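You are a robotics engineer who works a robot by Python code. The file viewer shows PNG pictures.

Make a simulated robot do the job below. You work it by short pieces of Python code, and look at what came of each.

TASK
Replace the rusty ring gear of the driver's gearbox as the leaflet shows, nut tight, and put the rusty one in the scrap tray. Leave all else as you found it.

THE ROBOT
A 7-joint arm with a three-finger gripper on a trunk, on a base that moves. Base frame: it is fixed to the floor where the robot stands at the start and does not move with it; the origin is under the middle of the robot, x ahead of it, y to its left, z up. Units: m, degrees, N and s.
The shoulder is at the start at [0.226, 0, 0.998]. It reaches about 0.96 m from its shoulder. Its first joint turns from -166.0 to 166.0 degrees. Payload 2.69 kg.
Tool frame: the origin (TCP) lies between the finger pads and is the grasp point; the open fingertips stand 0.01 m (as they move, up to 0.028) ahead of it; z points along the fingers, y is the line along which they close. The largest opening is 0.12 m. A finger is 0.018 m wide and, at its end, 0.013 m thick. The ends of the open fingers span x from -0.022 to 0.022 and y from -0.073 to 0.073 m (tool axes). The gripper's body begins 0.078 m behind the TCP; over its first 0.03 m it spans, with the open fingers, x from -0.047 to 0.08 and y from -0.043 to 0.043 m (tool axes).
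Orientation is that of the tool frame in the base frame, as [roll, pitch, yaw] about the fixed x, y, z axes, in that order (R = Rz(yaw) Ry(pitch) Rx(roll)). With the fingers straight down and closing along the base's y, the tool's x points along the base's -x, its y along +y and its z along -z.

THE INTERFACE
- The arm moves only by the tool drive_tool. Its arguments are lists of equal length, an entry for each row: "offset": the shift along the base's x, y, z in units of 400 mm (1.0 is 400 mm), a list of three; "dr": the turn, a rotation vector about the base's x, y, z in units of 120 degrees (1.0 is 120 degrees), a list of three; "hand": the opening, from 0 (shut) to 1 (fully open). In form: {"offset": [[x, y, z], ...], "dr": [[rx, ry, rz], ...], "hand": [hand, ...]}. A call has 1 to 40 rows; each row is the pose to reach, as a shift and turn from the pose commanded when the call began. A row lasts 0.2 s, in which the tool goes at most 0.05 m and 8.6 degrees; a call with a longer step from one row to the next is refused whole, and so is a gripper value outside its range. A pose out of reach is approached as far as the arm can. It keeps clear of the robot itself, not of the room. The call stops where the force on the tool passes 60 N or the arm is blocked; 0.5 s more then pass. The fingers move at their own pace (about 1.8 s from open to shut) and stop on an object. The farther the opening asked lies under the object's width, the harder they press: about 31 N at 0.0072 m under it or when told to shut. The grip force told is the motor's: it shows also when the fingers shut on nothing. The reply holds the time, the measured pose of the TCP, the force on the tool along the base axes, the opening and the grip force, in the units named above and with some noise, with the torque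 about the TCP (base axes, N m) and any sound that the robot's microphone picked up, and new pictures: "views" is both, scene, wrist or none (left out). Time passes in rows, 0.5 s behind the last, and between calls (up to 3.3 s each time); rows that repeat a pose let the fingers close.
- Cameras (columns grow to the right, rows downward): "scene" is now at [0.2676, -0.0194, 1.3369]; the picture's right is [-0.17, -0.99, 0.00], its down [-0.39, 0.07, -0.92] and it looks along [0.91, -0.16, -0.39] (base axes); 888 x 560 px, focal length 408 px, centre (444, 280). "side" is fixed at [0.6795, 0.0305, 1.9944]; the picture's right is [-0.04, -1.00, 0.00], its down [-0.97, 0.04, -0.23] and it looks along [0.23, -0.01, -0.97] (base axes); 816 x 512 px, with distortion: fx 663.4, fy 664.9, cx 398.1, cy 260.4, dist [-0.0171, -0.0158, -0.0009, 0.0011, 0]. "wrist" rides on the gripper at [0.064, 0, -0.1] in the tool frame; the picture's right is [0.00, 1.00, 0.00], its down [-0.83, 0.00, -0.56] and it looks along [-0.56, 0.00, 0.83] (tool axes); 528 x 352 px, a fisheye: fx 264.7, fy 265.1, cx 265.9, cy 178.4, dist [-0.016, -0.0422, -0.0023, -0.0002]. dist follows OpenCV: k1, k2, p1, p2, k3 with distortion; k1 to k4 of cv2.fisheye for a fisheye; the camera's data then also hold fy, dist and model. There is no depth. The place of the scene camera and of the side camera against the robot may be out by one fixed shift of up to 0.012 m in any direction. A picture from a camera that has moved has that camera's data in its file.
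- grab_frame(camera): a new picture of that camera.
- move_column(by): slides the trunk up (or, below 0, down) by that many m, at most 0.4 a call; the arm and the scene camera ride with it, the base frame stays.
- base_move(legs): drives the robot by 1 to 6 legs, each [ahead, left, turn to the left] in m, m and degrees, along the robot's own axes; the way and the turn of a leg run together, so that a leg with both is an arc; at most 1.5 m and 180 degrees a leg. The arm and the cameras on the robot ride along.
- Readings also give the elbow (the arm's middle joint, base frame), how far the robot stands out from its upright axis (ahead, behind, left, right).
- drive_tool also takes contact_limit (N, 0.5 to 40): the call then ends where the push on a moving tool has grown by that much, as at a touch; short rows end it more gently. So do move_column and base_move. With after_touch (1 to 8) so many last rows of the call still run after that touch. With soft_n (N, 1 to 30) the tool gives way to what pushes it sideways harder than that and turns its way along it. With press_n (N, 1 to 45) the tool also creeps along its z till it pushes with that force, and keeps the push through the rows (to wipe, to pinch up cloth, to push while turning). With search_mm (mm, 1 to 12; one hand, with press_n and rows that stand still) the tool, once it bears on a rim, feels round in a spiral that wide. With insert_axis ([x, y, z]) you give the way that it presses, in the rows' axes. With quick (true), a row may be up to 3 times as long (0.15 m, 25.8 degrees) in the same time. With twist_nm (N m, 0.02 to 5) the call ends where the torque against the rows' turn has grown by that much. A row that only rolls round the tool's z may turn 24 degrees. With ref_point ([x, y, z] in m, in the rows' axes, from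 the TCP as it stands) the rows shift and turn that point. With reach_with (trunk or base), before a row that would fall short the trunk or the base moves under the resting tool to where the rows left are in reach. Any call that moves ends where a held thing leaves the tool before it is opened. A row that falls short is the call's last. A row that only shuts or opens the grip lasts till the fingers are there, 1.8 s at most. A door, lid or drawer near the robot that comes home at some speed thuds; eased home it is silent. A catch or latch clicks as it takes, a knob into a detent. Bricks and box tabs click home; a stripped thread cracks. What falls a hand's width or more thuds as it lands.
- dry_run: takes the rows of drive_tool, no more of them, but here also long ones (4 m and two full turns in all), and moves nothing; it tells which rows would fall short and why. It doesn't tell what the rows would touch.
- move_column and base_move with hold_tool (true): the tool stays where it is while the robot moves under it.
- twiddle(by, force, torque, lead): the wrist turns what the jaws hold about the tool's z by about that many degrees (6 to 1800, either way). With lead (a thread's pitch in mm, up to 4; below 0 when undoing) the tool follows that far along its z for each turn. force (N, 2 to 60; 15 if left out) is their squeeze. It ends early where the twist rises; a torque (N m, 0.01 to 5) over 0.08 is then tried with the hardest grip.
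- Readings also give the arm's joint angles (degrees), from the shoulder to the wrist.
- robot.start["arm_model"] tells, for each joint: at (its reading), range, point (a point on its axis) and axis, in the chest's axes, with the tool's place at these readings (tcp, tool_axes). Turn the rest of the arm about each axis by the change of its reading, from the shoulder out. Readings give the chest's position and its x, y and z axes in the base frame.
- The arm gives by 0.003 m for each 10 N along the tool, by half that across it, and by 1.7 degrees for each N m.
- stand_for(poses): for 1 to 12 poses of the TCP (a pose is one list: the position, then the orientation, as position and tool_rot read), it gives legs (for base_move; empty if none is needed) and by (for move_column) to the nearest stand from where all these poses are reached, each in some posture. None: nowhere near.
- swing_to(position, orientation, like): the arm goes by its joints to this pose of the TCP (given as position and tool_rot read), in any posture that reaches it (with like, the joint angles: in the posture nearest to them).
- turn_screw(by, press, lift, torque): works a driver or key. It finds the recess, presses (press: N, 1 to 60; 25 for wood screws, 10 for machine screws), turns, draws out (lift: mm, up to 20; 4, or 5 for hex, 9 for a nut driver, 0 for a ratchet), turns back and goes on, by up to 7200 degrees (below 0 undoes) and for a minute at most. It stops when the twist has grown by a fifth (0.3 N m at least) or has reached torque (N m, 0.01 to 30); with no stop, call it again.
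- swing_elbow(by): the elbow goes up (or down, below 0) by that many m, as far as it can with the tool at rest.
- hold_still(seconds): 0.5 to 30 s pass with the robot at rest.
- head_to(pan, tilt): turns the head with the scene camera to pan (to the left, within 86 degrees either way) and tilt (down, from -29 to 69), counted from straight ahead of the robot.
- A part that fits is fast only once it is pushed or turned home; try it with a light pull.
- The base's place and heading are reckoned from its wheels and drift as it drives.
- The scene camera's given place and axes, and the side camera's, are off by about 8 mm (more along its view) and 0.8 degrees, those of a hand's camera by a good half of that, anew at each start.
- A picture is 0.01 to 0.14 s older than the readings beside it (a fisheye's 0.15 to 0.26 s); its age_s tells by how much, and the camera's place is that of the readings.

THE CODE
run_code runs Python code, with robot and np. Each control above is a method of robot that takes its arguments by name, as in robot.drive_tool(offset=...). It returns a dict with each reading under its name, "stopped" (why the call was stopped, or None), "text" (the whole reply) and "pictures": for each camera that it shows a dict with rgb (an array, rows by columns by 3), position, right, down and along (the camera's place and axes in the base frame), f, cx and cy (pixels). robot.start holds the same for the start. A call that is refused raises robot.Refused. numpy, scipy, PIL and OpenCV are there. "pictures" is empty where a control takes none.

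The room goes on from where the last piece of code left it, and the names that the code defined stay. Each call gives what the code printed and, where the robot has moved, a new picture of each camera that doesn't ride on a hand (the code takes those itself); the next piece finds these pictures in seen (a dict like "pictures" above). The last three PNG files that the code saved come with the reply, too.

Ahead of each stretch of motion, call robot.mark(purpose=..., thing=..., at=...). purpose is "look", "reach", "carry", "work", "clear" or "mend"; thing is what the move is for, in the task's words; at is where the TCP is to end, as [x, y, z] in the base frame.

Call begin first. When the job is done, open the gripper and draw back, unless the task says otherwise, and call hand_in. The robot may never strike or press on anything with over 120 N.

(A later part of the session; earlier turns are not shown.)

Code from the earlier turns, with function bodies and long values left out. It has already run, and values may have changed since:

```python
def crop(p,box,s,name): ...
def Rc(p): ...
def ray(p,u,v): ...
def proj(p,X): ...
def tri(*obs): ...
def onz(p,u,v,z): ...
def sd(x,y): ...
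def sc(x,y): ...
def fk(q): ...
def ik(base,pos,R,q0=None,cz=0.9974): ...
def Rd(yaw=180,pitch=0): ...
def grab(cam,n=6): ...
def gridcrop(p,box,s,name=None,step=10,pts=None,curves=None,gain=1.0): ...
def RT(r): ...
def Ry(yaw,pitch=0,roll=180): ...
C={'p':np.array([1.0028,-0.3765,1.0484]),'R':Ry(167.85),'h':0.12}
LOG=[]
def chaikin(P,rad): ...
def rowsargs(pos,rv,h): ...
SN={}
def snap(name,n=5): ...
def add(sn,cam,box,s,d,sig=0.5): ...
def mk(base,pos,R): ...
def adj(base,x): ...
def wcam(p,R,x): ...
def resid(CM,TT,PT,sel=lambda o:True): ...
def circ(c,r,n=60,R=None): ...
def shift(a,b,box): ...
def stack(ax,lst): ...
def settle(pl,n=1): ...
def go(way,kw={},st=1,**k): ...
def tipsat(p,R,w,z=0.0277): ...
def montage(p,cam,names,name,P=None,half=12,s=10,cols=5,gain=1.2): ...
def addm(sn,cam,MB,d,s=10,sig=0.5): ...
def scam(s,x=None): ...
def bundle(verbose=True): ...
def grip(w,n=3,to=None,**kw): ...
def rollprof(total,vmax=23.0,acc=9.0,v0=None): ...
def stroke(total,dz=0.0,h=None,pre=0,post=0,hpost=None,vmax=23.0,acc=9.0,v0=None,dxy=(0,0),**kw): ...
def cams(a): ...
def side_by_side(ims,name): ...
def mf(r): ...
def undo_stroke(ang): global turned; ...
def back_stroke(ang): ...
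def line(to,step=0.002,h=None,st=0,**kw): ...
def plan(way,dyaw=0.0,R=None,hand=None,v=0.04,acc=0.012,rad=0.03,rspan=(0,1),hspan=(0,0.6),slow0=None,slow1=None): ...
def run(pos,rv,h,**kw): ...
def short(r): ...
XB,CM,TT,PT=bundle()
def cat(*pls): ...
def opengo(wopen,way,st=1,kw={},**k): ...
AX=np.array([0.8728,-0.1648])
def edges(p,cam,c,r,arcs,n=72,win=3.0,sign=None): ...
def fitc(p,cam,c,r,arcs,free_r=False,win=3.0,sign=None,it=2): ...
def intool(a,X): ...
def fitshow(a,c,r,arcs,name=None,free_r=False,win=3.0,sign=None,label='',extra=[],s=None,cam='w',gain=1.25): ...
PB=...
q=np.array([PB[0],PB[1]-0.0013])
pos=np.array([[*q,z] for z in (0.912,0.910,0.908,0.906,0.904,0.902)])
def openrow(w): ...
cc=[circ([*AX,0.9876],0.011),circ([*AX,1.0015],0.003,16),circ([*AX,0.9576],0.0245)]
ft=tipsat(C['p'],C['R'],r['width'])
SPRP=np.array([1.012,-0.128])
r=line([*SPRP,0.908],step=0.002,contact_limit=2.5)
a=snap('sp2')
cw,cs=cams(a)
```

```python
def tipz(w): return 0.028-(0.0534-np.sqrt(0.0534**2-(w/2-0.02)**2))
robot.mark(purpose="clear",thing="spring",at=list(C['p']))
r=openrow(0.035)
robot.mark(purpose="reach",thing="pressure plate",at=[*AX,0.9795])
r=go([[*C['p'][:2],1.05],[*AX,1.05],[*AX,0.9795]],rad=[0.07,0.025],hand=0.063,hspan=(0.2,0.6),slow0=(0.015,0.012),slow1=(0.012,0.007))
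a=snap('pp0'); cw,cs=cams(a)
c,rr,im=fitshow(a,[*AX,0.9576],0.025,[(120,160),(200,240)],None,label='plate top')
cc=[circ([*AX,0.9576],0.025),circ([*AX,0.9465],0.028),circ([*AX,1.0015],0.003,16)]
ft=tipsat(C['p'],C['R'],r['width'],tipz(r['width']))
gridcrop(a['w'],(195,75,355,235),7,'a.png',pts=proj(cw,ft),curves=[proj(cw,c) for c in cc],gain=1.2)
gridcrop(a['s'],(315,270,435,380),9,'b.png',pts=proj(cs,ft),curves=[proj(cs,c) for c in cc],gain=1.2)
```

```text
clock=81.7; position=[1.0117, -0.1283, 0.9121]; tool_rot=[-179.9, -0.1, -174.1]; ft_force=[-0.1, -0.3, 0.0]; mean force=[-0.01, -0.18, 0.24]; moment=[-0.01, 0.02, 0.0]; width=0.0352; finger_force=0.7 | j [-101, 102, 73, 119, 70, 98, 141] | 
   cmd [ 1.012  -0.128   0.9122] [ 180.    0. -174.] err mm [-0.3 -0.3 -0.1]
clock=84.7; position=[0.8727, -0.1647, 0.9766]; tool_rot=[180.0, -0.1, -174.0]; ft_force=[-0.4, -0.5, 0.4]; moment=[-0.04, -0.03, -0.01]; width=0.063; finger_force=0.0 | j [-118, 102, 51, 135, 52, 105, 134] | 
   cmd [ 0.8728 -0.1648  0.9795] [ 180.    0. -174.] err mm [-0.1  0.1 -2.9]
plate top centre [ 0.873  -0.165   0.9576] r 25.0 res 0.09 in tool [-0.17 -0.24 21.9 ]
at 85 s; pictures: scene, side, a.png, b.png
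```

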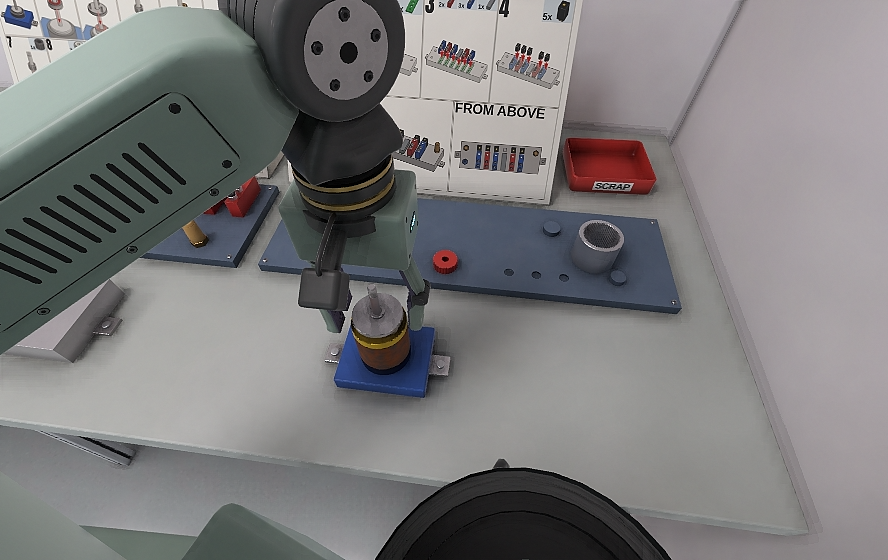

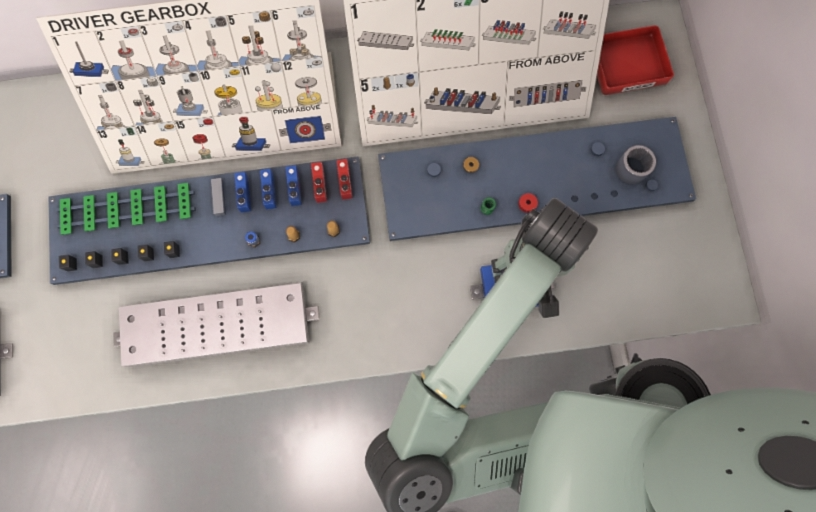

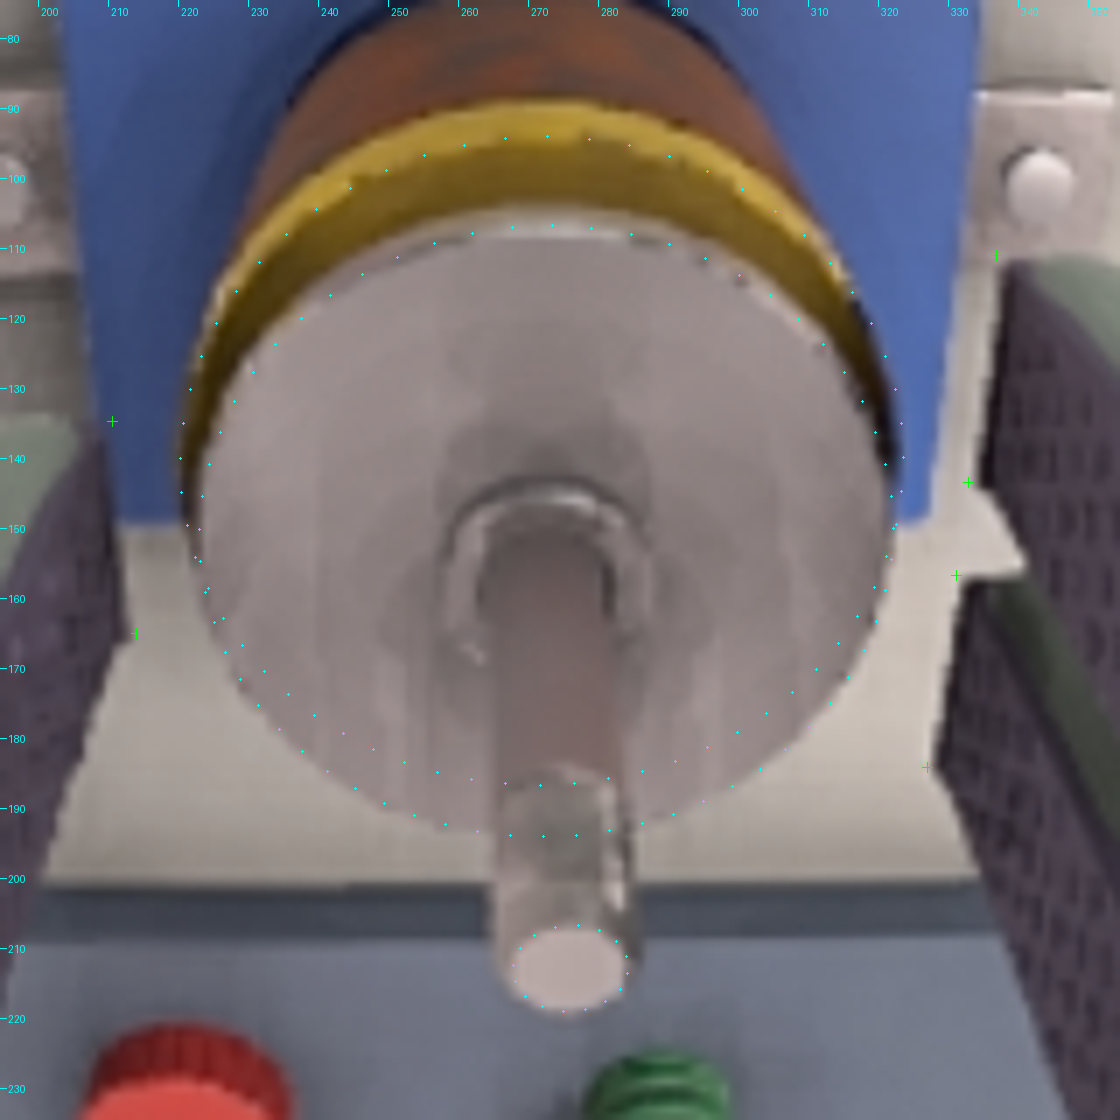

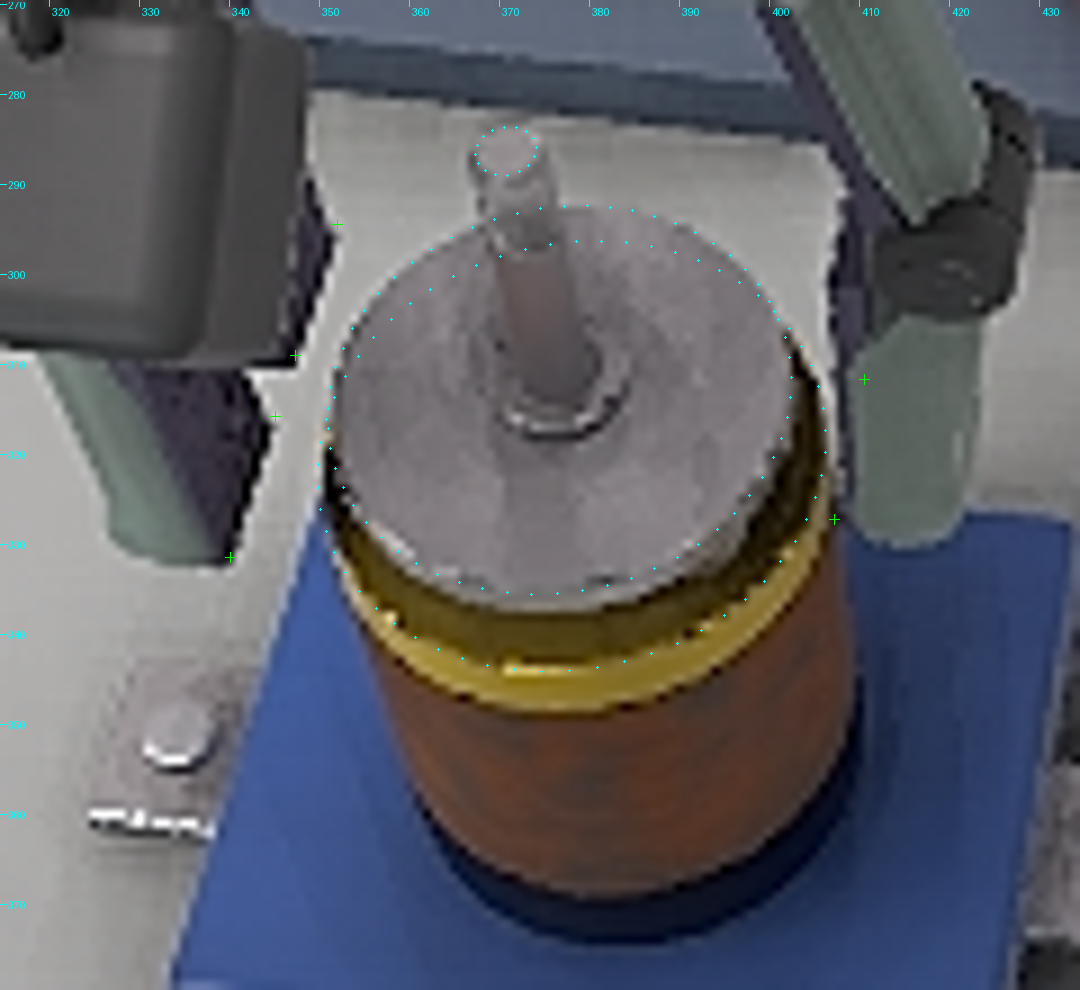

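```python
robot.mark(purpose="reach",thing="pressure plate",at=[*AX,0.980])
r=grip(0.0445,n=2,to=[AX[0],AX[1]-0.0003,0.980])
a=snap('pp1'); c,rr,im1=fitshow(a,[*AX,0.9576],0.025,[(120,160),(200,240)],None,label='plate held',s=5)
assert r['finger_force']>8 and r['width']>0.046
PA=PT['A'][:2]
robot.mark(purpose="carry",thing="pressure plate",at=[*PA,0.907])
r=go([[*C['p'][:2],1.065],[*PA,1.04],[*PA,0.915]],rad=[0.025,0.08],slow0=(0.05,0.009),slow1=(0.004,0.005))
a=snap('pp2'); cw,cs=cams(a)
c,rr,im2=fitshow(a,C['p']-[0,0,0.0224],0.025,[(120,240)],None,label='plate over A',s=5)
side_by_side([im1,im2],'a.png')
gridcrop(a['s'],(335,270,425,360),12,'b.png',gain=1.2,curves=[proj(cs,circ([*AX,0.9465],0.028,40))])
gridcrop(a['s'],(305,165,405,245),10,'c.png',gain=1.2)
```

```text
clock=85.9; position=[0.8726, -0.1648, 0.9768]; tool_rot=[-179.9, 0.0, -174.0]; ft_force=[0.1, -0.7, -0.8]; moment=[-0.02, -0.01, -0.01]; width=0.0489; finger_force=14.5 | j [-118, 102, 51, 135, 52, 105, 134] | 
   cmd [ 0.8728 -0.1651  0.98  ] [ 180.    0. -174.] err mm [-0.2  0.3 -3.2]
plate held centre [ 0.8754 -0.1648  0.9576] r 25.0 res 0.19 in tool [-2.61  0.08 22.4 ]
clock=90.0; position=[1.0838, -0.0398, 0.9128]; tool_rot=[180.0, 0.0, -174.0]; ft_force=[0.1, -0.1, -0.5]; moment=[-0.01, -0.02, 0.01]; width=0.0489; finger_force=14.4 | j [-94, 99, 76, 97, 78, 102, 156] | 
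   cmd [ 1.0839 -0.0378  0.915 ] [ 180.    0. -174.] err mm [-0.1 -2.  -2.2]
plate over A centre [ 1.0867 -0.0373  0.8926] r 25.0 res 0.1 in tool [-2.84  0.17 22.4 ]
at 90 s; pictures: scene, side, a.png, b.png, c.png
```

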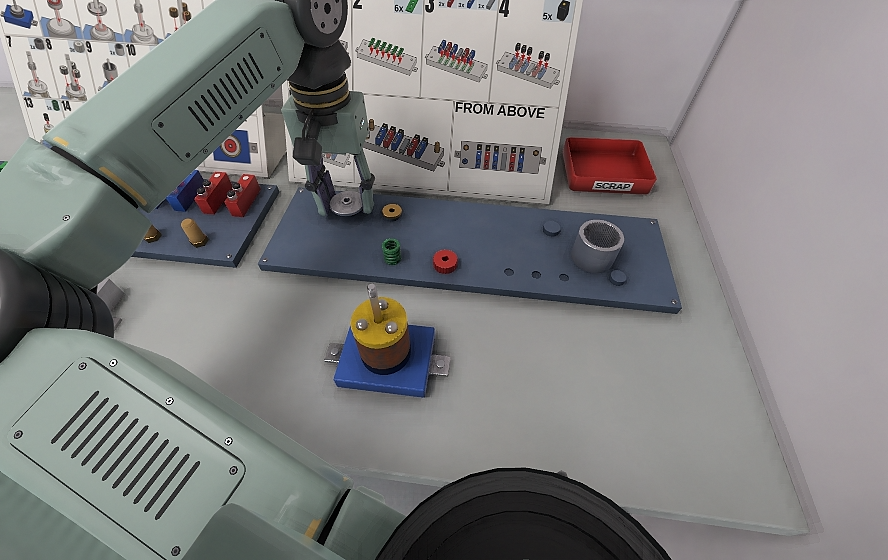

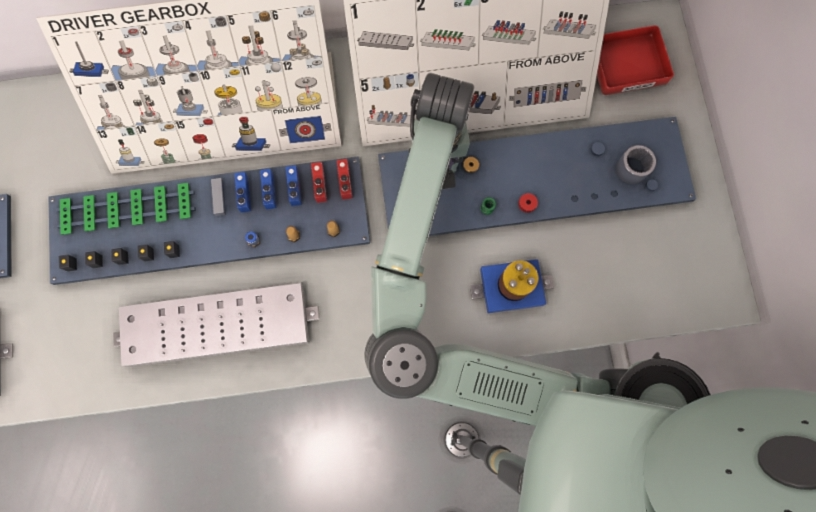

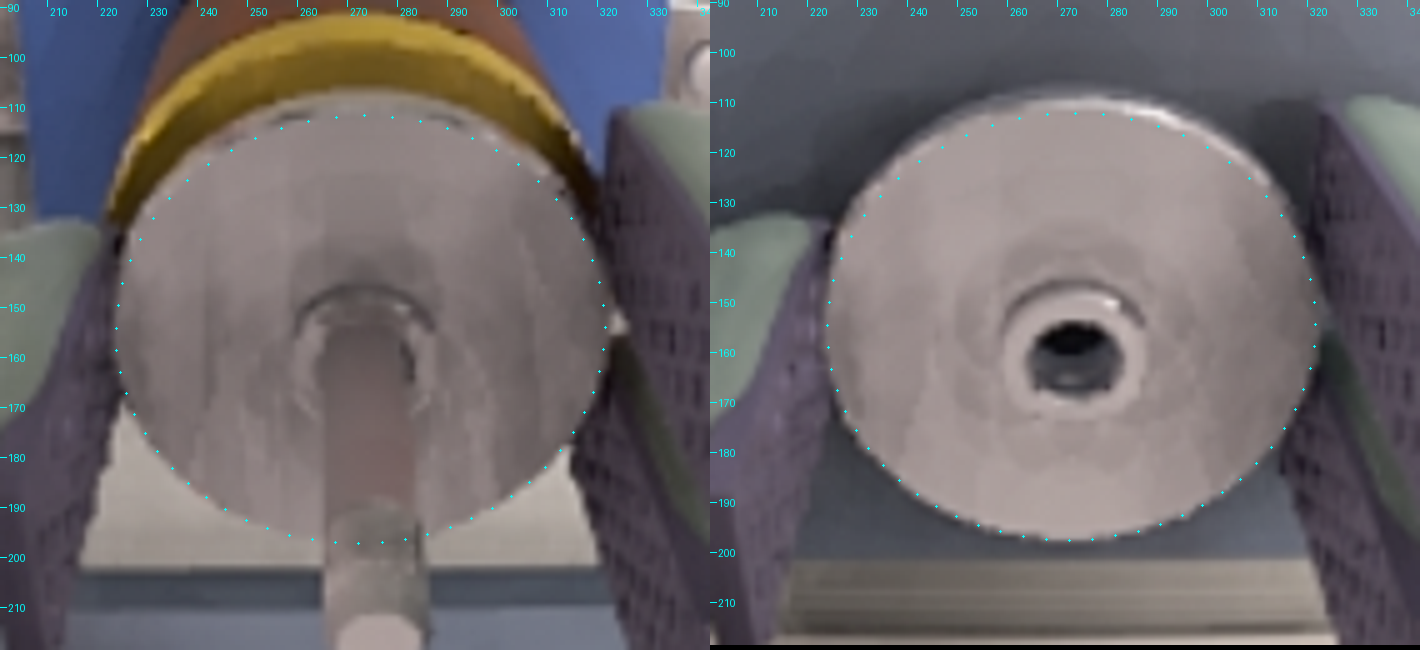

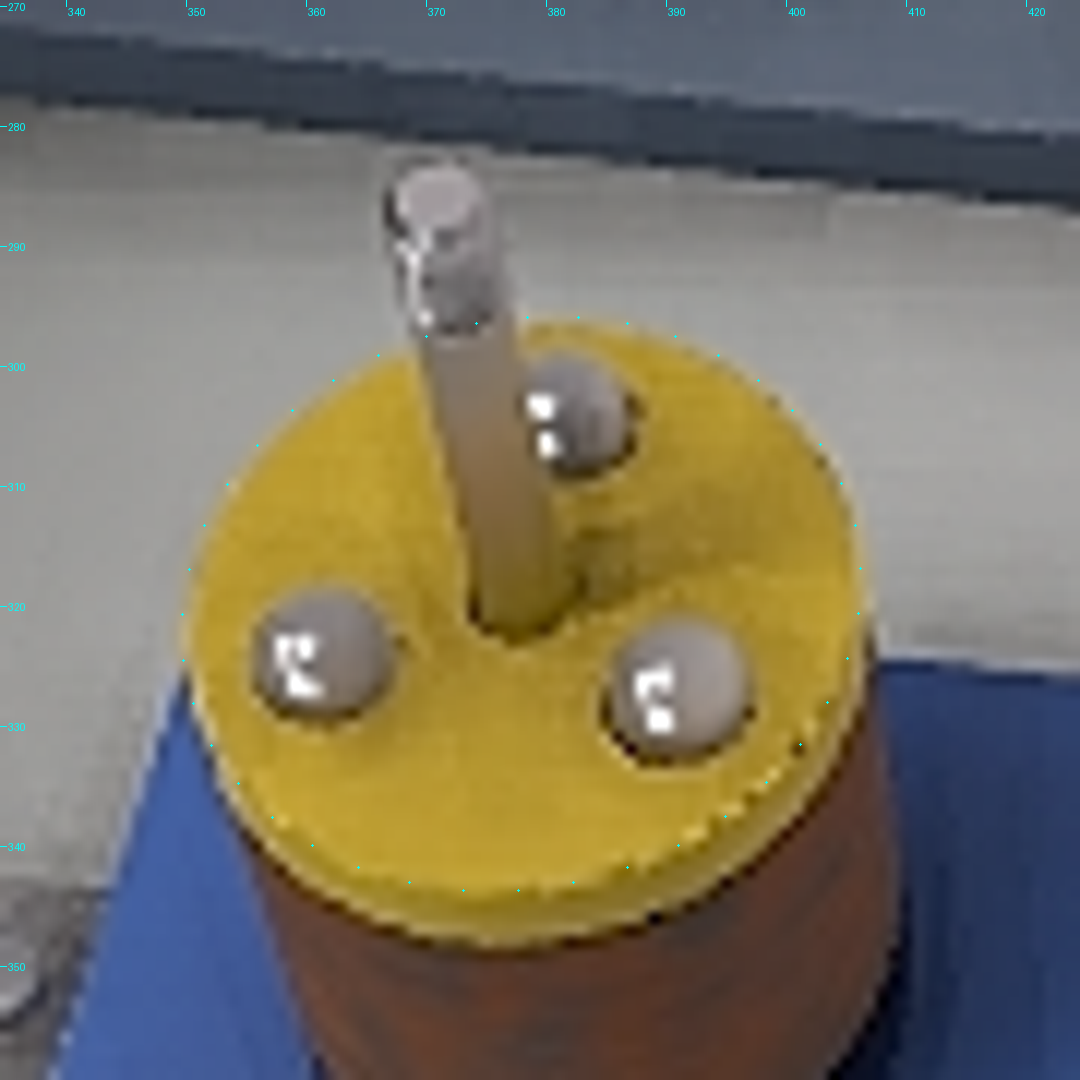

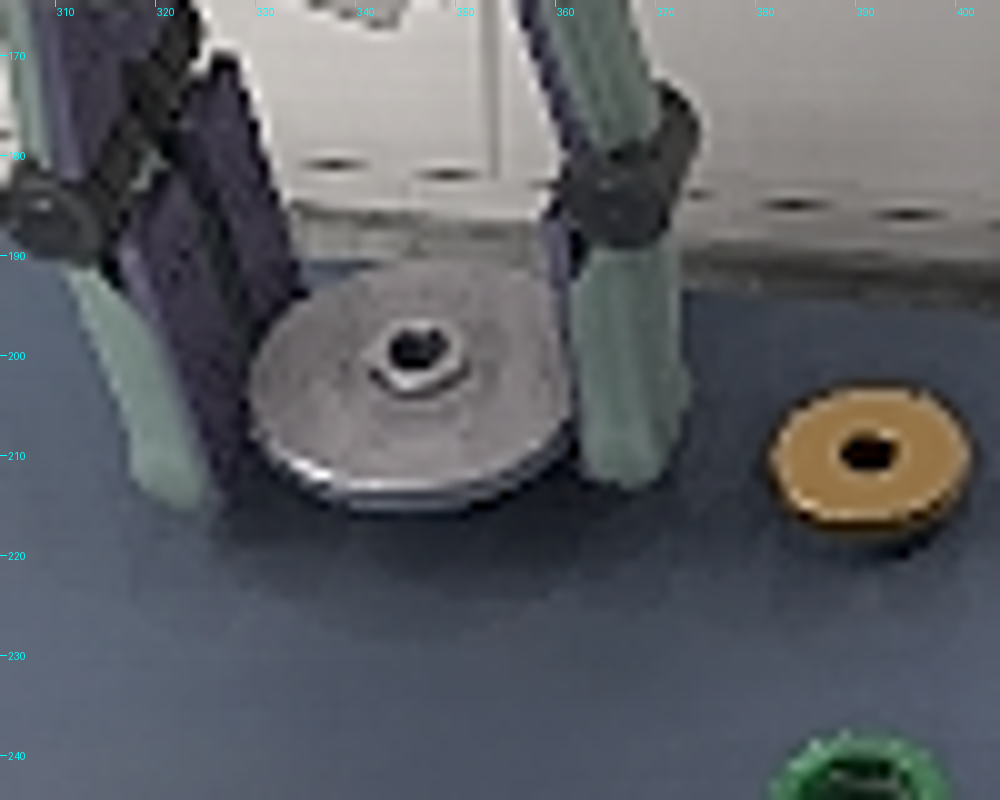

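```python
robot.mark(purpose="carry",thing="pressure plate",at=[*PA,0.904])
q=np.array([PA[0]-0.0005,PA[1]+0.001])
pos=np.array([[*q,z] for z in np.arange(0.913,0.8985,-0.002)])
r=run(pos,np.zeros((len(pos),3)),[C['h']]*len(pos),contact_limit=2.5)
a=snap('pp3'); PPL=C['p'].copy()
gridcrop(a['s'],(305,165,405,245),8,'c.png',gain=1.2)
for c_,r_ in LOG[-16:]: print(r_['clock'],c_['p'],((np.array(r_['position'])-c_['p'])*1000).round(1),r_['robot x, y, heading'],r_['chest position'])
ss=grab('scene',12)
side_by_side([gridcrop(SN['nutdown']['s'],(128,38,172,112),13,step=0),gridcrop(SN['n2']['s'],(172,60,252,120),11,step=0)],'a.png')
gridcrop(grab('side',12),(490,250,550,310),15,'b.png')
```

```text
clock=91.8; position=[1.0828, -0.0367, 0.9036]; tool_rot=[-179.9, 0.0, -174.0]; ft_force=[0.4, -0.6, 1.0]; moment=[0.0, -0.01, 0.0]; width=0.0489; finger_force=14.7 | j [-95, 98, 76, 98, 79, 101, 156] | stopped in row 7: the force on the tool changed by as much as was asked; the commanded pose now lies on the row's line, as far along as the tool got
   cmd [ 1.0834 -0.0368  0.9036] [ 180.    0. -174.] err mm [-0.6  0.1 -0. ]
57.8 [ 1.018 -0.2    0.91 ] [-0.1 -0.8  0.1] [0.44, -0.2666, -11.9] [0.5625, -0.2937, 0.9964]
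59.6 [ 1.018  -0.2     0.9022] [-0.1 -0.1  0. ] [0.44, -0.2666, -11.9] [0.5625, -0.2937, 0.9964]
64.7 [ 0.8728 -0.1648  1.0145] [0.6 0.4 0.3] [0.44, -0.2667, -11.9] [0.5636, -0.2917, 0.995]
65.7 [ 0.8723 -0.1653  1.0143] [ 1.2 -0.3  0.5] [0.44, -0.2666, -11.9] [0.5636, -0.2917, 0.995]
69.0 [ 1.0909 -0.1026  0.914 ] [0.  1.5 2.3] [0.44, -0.2667, -11.9] [0.5638, -0.292, 0.998]
70.6 [ 1.0909 -0.1039  0.9086] [ 0.  -0.1  0. ] [0.44, -0.2667, -11.9] [0.5638, -0.292, 0.9979]
71.2 [ 1.0909 -0.1039  0.9086] [ 0.  -1.5 -0.6] [0.44, -0.2667, -11.9] [0.5638, -0.292, 0.9979]
74.7 [ 0.8728 -0.1648  0.998 ] [-0.2 -1.9 -1.1] [0.44, -0.2666, -11.9] [0.5623, -0.2912, 0.9963]
75.9 [ 0.8728 -0.1648  0.998 ] [-0.3 -1.8 -1.2] [0.44, -0.2666, -11.9] [0.5623, -0.2911, 0.9963]
79.1 [ 1.012 -0.128  0.92 ] [ 0.1 -2.7 -0.1] [0.44, -0.2666, -11.9] [0.5623, -0.2911, 0.9967]
81.2 [ 1.012  -0.128   0.9122] [-0.3 -0.3 -0. ] [0.44, -0.2666, -11.9] [0.5636, -0.2914, 0.9974]
81.7 [ 1.012  -0.128   0.9122] [-0.3 -0.3 -0.1] [0.44, -0.2666, -11.9] [0.5636, -0.2914, 0.9974]
84.7 [ 0.8728 -0.1648  0.9795] [-0.1  0.1 -2.9] [0.44, -0.2666, -11.9] [0.5636, -0.2914, 0.9971]
85.9 [ 0.8728 -0.1651  0.98  ] [-0.2  0.3 -3.2] [0.44, -0.2666, -11.9] [0.5636, -0.2914, 0.9971]
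90.0 [ 1.0839 -0.0378  0.915 ] [-0.1 -2.  -2.2] [0.44, -0.2667, -11.9] [0.5632, -0.2911, 0.997]
91.8 [ 1.0834 -0.0368  0.9036] [-0.6  0.1 -0. ] [0.44, -0.2666, -11.9] [0.5631, -0.2911, 0.9969]
at 92 s; pictures: scene, side, c.png, a.png, b.png
```

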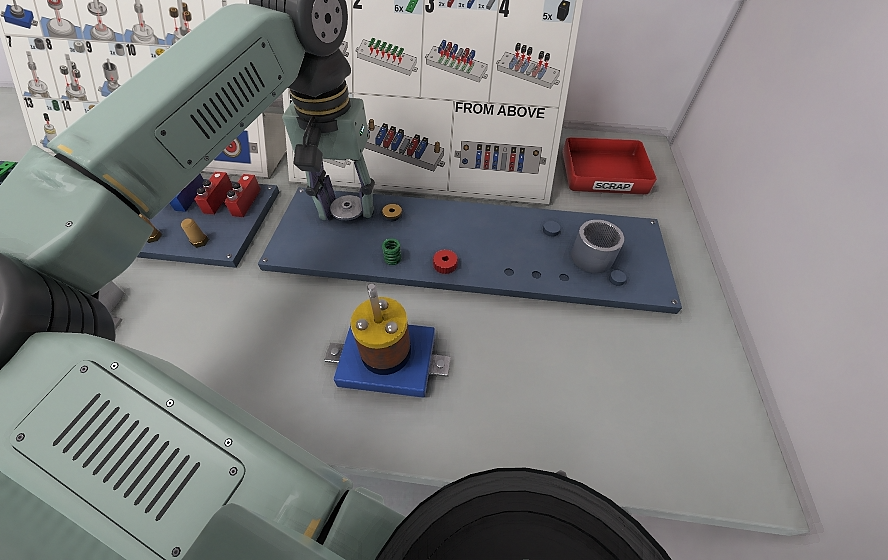

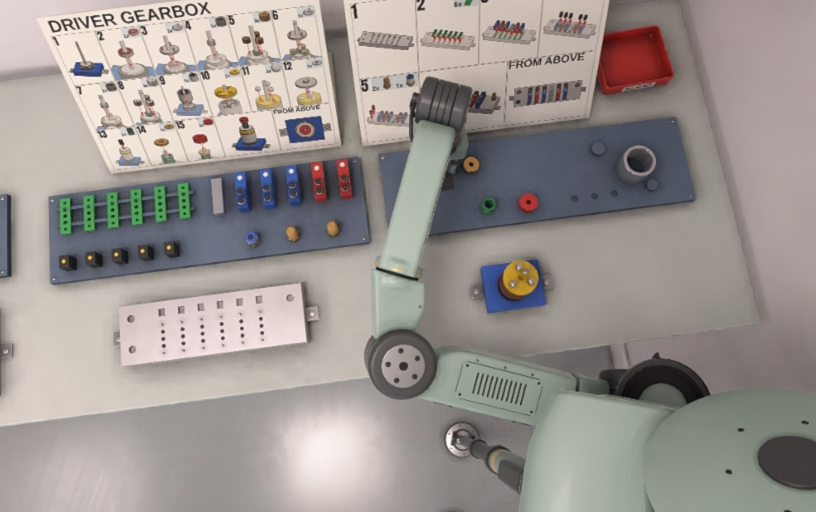

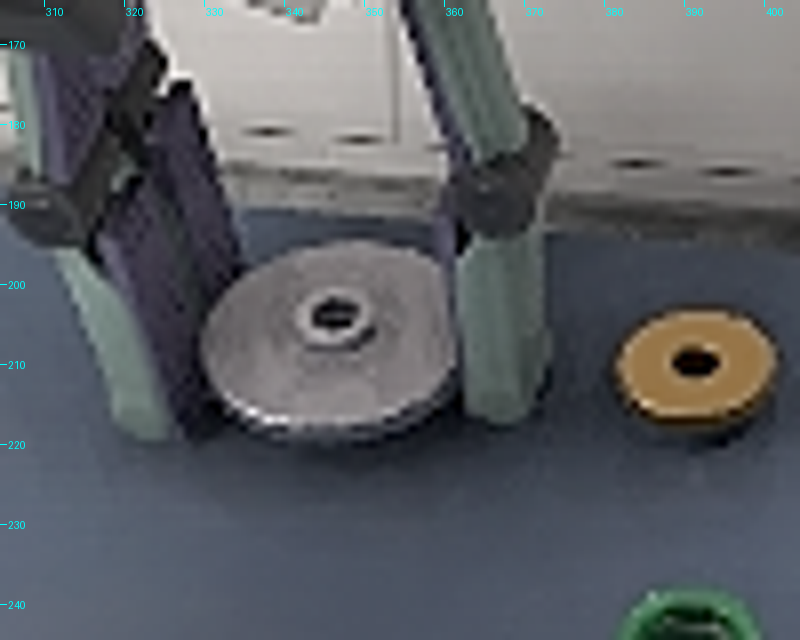

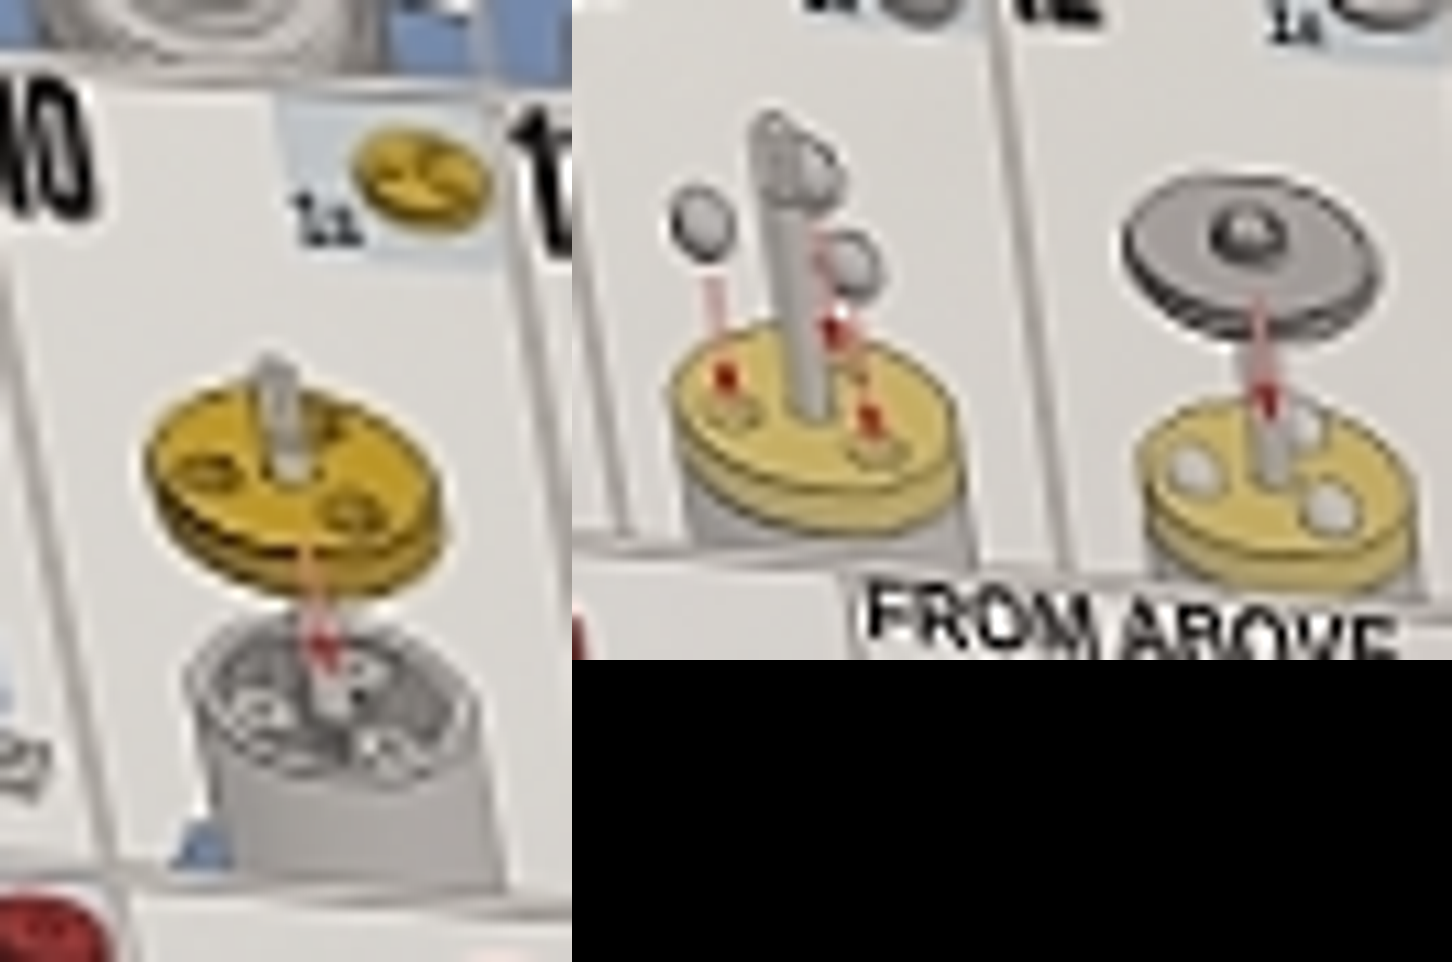

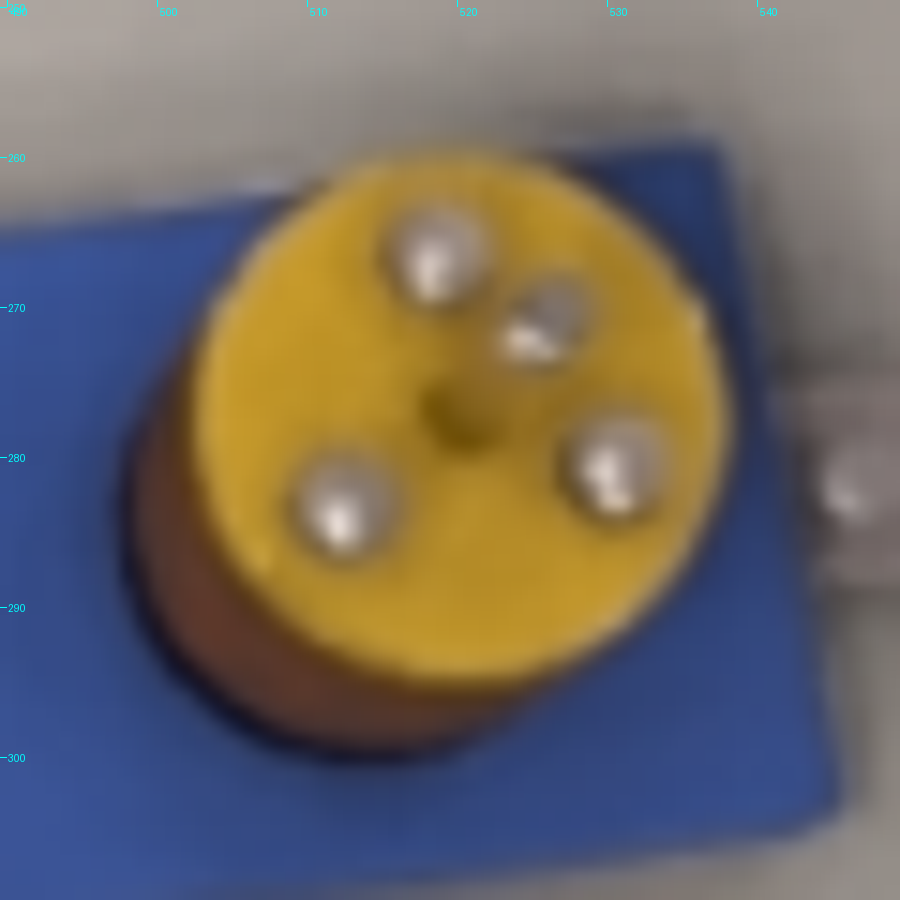

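```python
def snap(name,n=5):
    r=C['r']
    SN[name]={'w':grab('wrist',n),'s':grab('scene',n),'r':r,'p':np.array(r['position'],float),'cmd':C['p'].copy(),'R':C['R'],'h':C['h']}
    return SN[name]
robot.mark(purpose="clear",thing="pressure plate",at=list(C['p']))
r=openrow(0.061)
a=snap('pp4'); c,rr,im=fitshow(a,[*PA,0.8837],0.025,[(100,260)],None,label='plate parked'); PPC=c
robot.mark(purpose="reach",thing="yellow ball disc",at=[*AX,0.9685])
r=go([[*C['p'][:2],1.05],[*AX,1.05],[*AX,0.970]],rad=[0.08,0.025],hand=0.069,hspan=(0.25,0.6),slow0=(0.008,0.010),slow1=(0.010,0.005),st=2)
a=snap('yd0'); cw,cs=cams(a)
c,rr,im=fitshow(a,[*AX,0.9465],0.028,[(115,160),(200,245)],None,label='disc top',free_r=False)
c2,rr,im=fitshow(a,[*AX,0.938],0.028,[(-60,60)],None,label='disc bottom',free_r=False)
c3,rr,im=fitshow(a,[*AX,0.9465],0.028,[(70,290)],None,label='disc top scene',cam='s',win=1.5)
c4,rr,im=fitshow(a,[*AX,0.938],0.028,[(-60,60)],None,label='disc bottom scene',cam='s',win=1.5)
cc=[circ([*c[:2],0.9465],0.028),circ([*c[:2],0.938],0.028),circ([*c[:2],1.0015],0.003,16)]
ft=tipsat(a['p'],C['R'],r['width'],tipz(r['width']))
gridcrop(a['w'],(190,80,360,245),7,'a.png',pts=proj(cw,ft),curves=[proj(cw,c) for c in cc],gain=1.2)
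gridcrop(a['s'],(315,270,435,380),9,'b.png',pts=proj(cs,ft),curves=[proj(cs,c) for c in cc],gain=1.2)
```

```text
clock=92.6; position=[1.0828, -0.0368, 0.9036]; tool_rot=[-179.9, 0.0, -174.0]; ft_force=[0.4, -0.2, -0.7]; mean force=[-0.3, 0.19, -0.18]; moment=[-0.01, -0.01, -0.03]; width=0.0614; finger_force=0.0 | j [-95, 98, 76, 98, 79, 101, 156] | 
   cmd [ 1.0834 -0.0368  0.9036] [ 180.    0. -174.] err mm [-0.6 -0.  -0. ]
plate parked centre [ 1.0836 -0.0366  0.8837] r 25.0 res 0.09 in tool [-0.82  0.09 19.9 ]
clock=96.3; position=[0.8731, -0.1664, 0.9698]; tool_rot=[179.8, 0.0, -174.0]; ft_force=[-0.8, 0.2, -1.5]; mean force=[-0.06, -0.48, -0.02]; moment=[0.01, 0.0, 0.02]; width=0.0682; finger_force=0.0 | j [-119, 102, 52, 136, 53, 104, 135] | 
   cmd [ 0.8728 -0.1648  0.97  ] [ 180.    0. -174.] err mm [ 0.3 -1.6 -0.2]
disc top centre [ 0.872  -0.1665  0.9465] r 28.0 res 0.06 in tool [ 1.07  0.05 23.3 ]
disc bottom centre [ 0.873  -0.1662  0.938 ] r 28.0 res 0.08 in tool [ 0.04  0.16 31.8 ]
disc top scene centre [ 0.872  -0.1653  0.9465] r 28.0 res 0.15 in tool [ 0.95  1.24 23.3 ]
disc bottom scene centre [ 0.8727 -0.1648  0.938 ] r 28.0 res 0.11 in tool [ 0.26  1.64 31.8 ]
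at 96 s; pictures: scene, side, a.png, b.png
```

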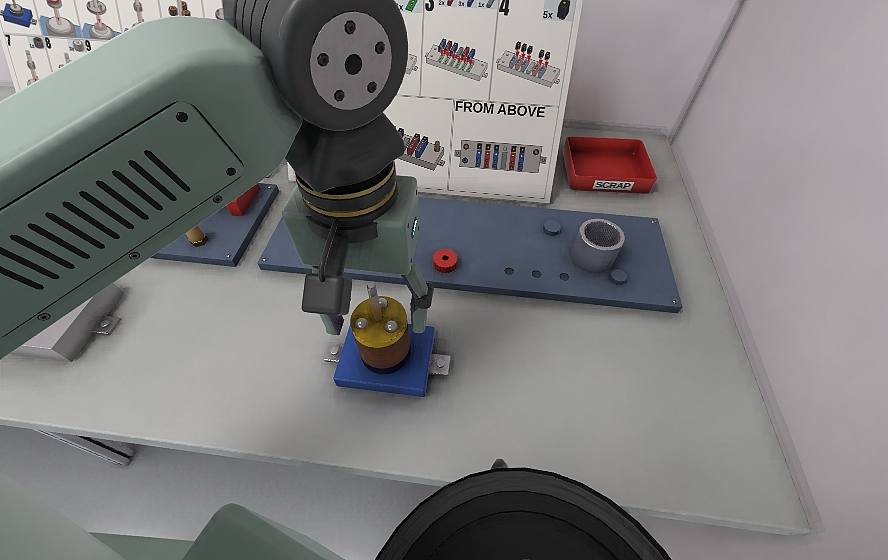

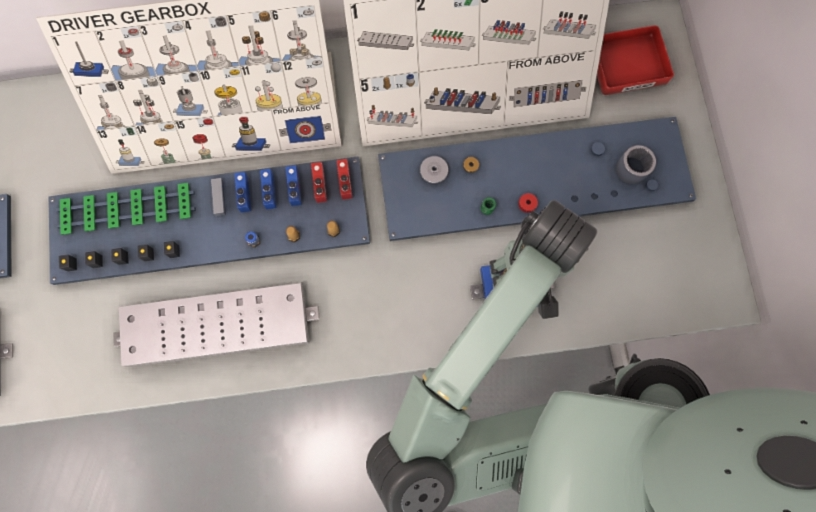

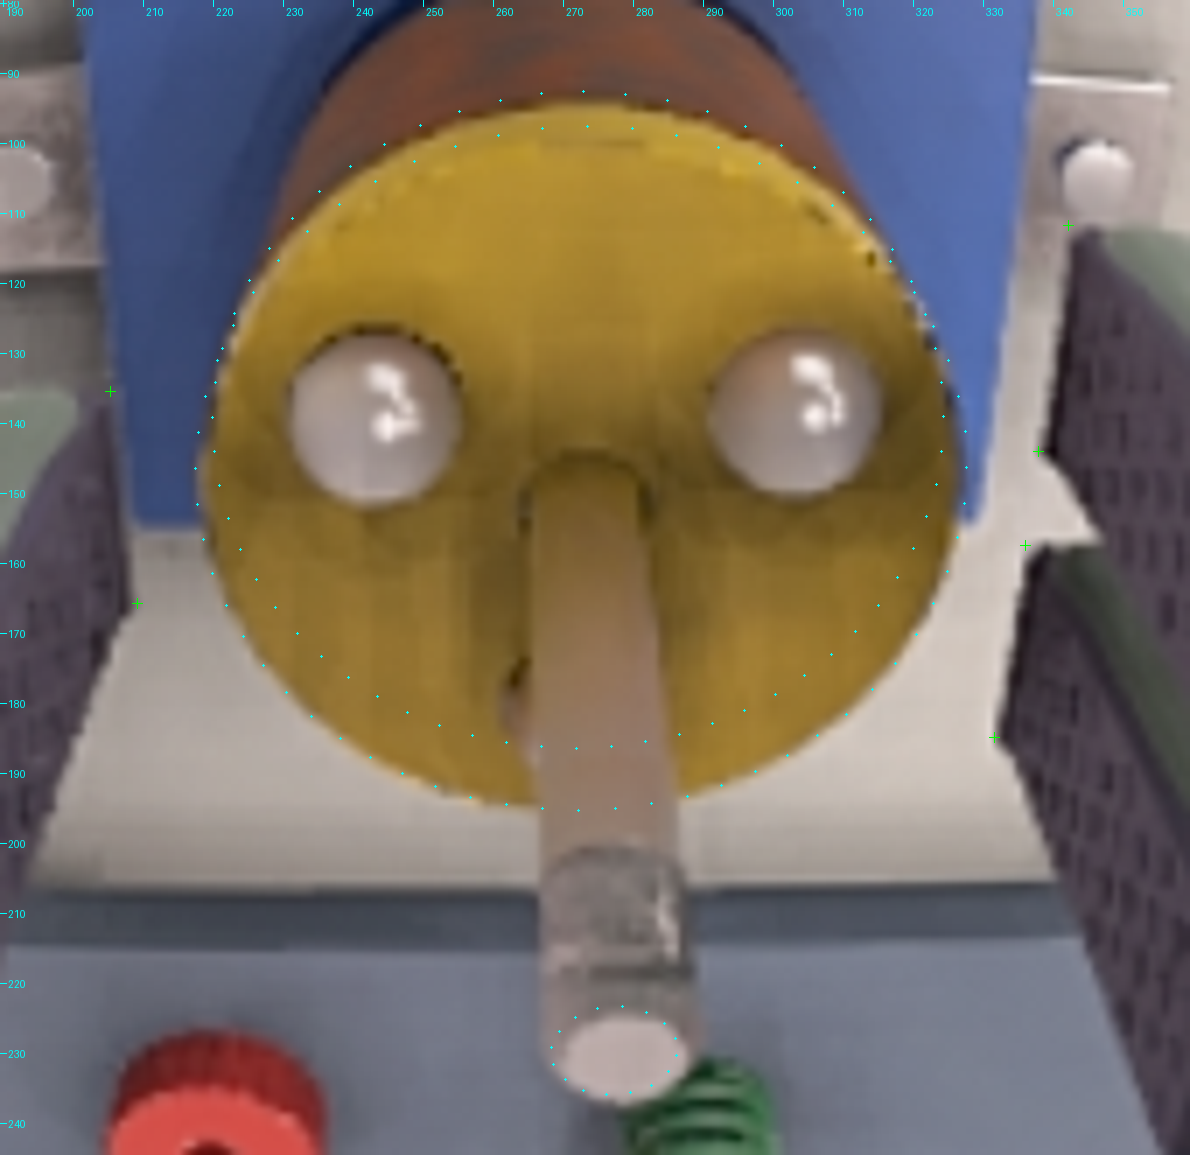

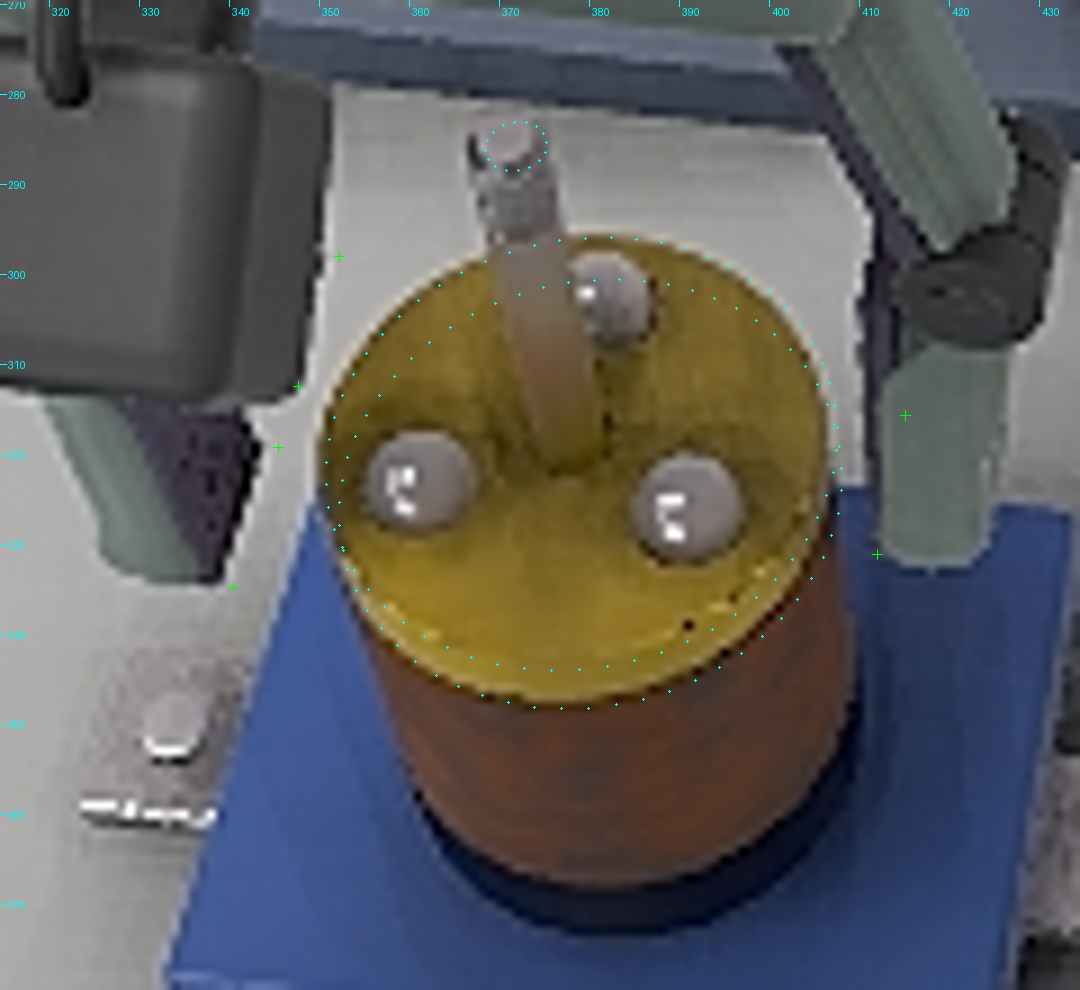

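```python
robot.mark(purpose="reach",thing="yellow ball disc",at=[*AX,0.968])
r=grip(0.0495,n=2,to=[AX[0]-0.0004,AX[1]-0.0002,0.968])
a=snap('yd1'); c,rr,im1=fitshow(a,[*AX,0.9465],0.0275,[(120,160),(200,240)],None,label='disc held',s=5)
assert r['finger_force']>8 and r['width']>0.051
robot.mark(purpose="carry",thing="yellow ball disc",at=[1.085,-0.215,0.902])
r=line(C['p']+[0,0,0.012],step=0.003)
a=snap('yd2'); c,rr,im2=fitshow(a,[*AX,0.9585],0.0275,[(120,160),(200,240)],None,label='disc lifted',s=5)
side_by_side([im1,im2],'a.png')
gridcrop(a['s'],(315,270,435,380),9,'b.png',gain=1.2)
```

```text
clock=96.9; position=[0.8721, -0.1666, 0.9706]; tool_rot=[179.8, 0.1, -174.0]; ft_force=[2.5, 1.0, 1.3]; moment=[-0.05, -0.04, -0.01]; width=0.0545; finger_force=7.1 | j [-119, 102, 52, 136, 53, 104, 135] | 
   cmd [ 0.8724 -0.165   0.968 ] [ 180.    0. -174.] err mm [-0.3 -1.6  2.6]
disc held centre [ 0.8735 -0.1663  0.9465] r 27.5 res 0.06 in tool [-1.45  0.11 24.1 ]
Traceback (most recent call last):
  File "code37", line 5, in <module>
    assert r['finger_force']>8 and r['width']>0.051
           ^^^^^^^^^^^^^^^^^^^^^^^^^^^^^^^^^^^^^^^^
AssertionError
at 97 s; pictures: scene, side
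```

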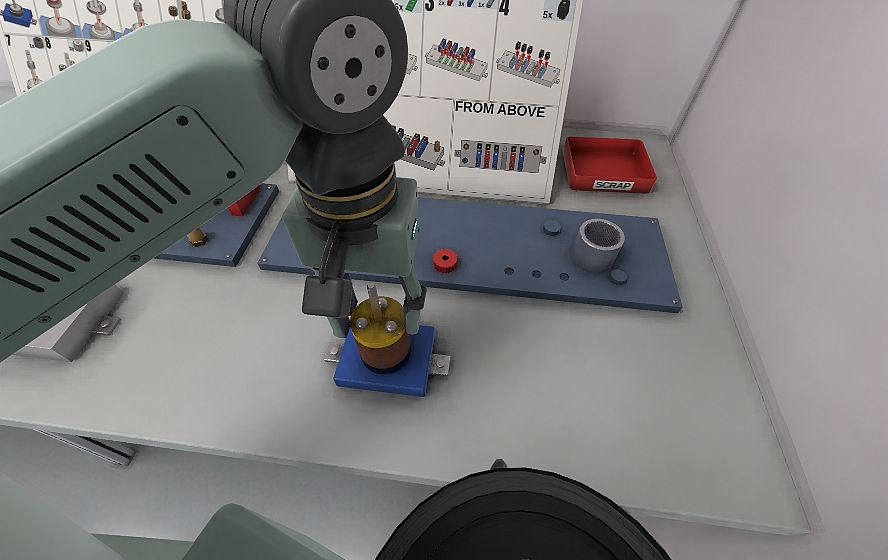

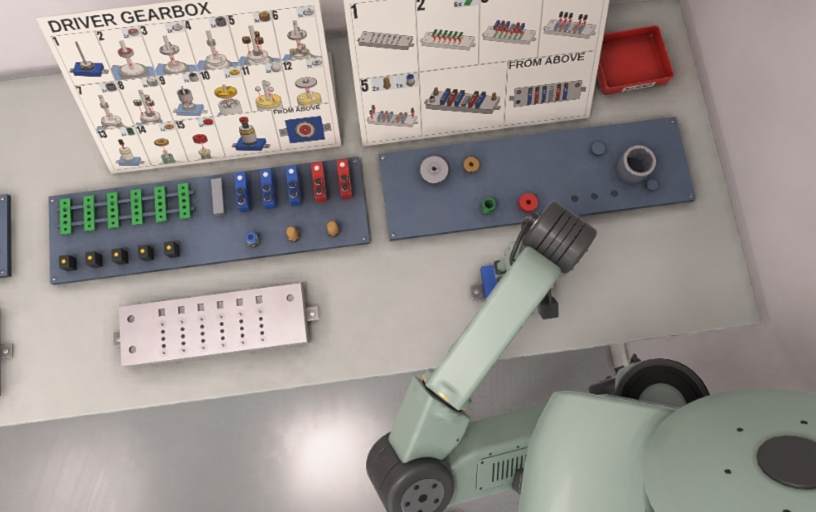

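```python
robot.mark(purpose="carry",thing="yellow ball disc",at=[1.085,-0.215,0.902])
p0=C['p'].copy()
r=run([p0+[0,0,z] for z in (0,0.001,0.003,0.006,0.009,0.011,0.012)],np.zeros((7,3)),[C['h']]*7)
a=snap('yd2'); a['p']=a['cmd']; c,rr,im2=fitshow(a,[*AX,0.9585],0.0275,[(120,160),(200,240)],None,label='disc lifted',s=5)
side_by_side([im1,im2],'a.png')
gridcrop(a['s'],(315,270,435,380),9,'b.png',gain=1.2)
```

```text
clock=98.4; position=[0.8731, -0.1656, 0.9802]; tool_rot=[179.8, 0.1, -174.0]; ft_force=[0.1, 0.5, -0.2]; moment=[0.0, 0.02, 0.0]; width=0.0545; finger_force=18.0 | j [-118, 103, 51, 135, 52, 105, 135] | 
   cmd [ 0.8724 -0.165   0.98  ] [ 180.    0. -174.] err mm [ 0.7 -0.6  0.2]
disc lifted centre [ 0.8721 -0.1647  0.9585] r 27.5 res 0.07 in tool [ 0.26  0.33 21.5 ]
at 98 s; pictures: scene, side, a.png, b.png
```

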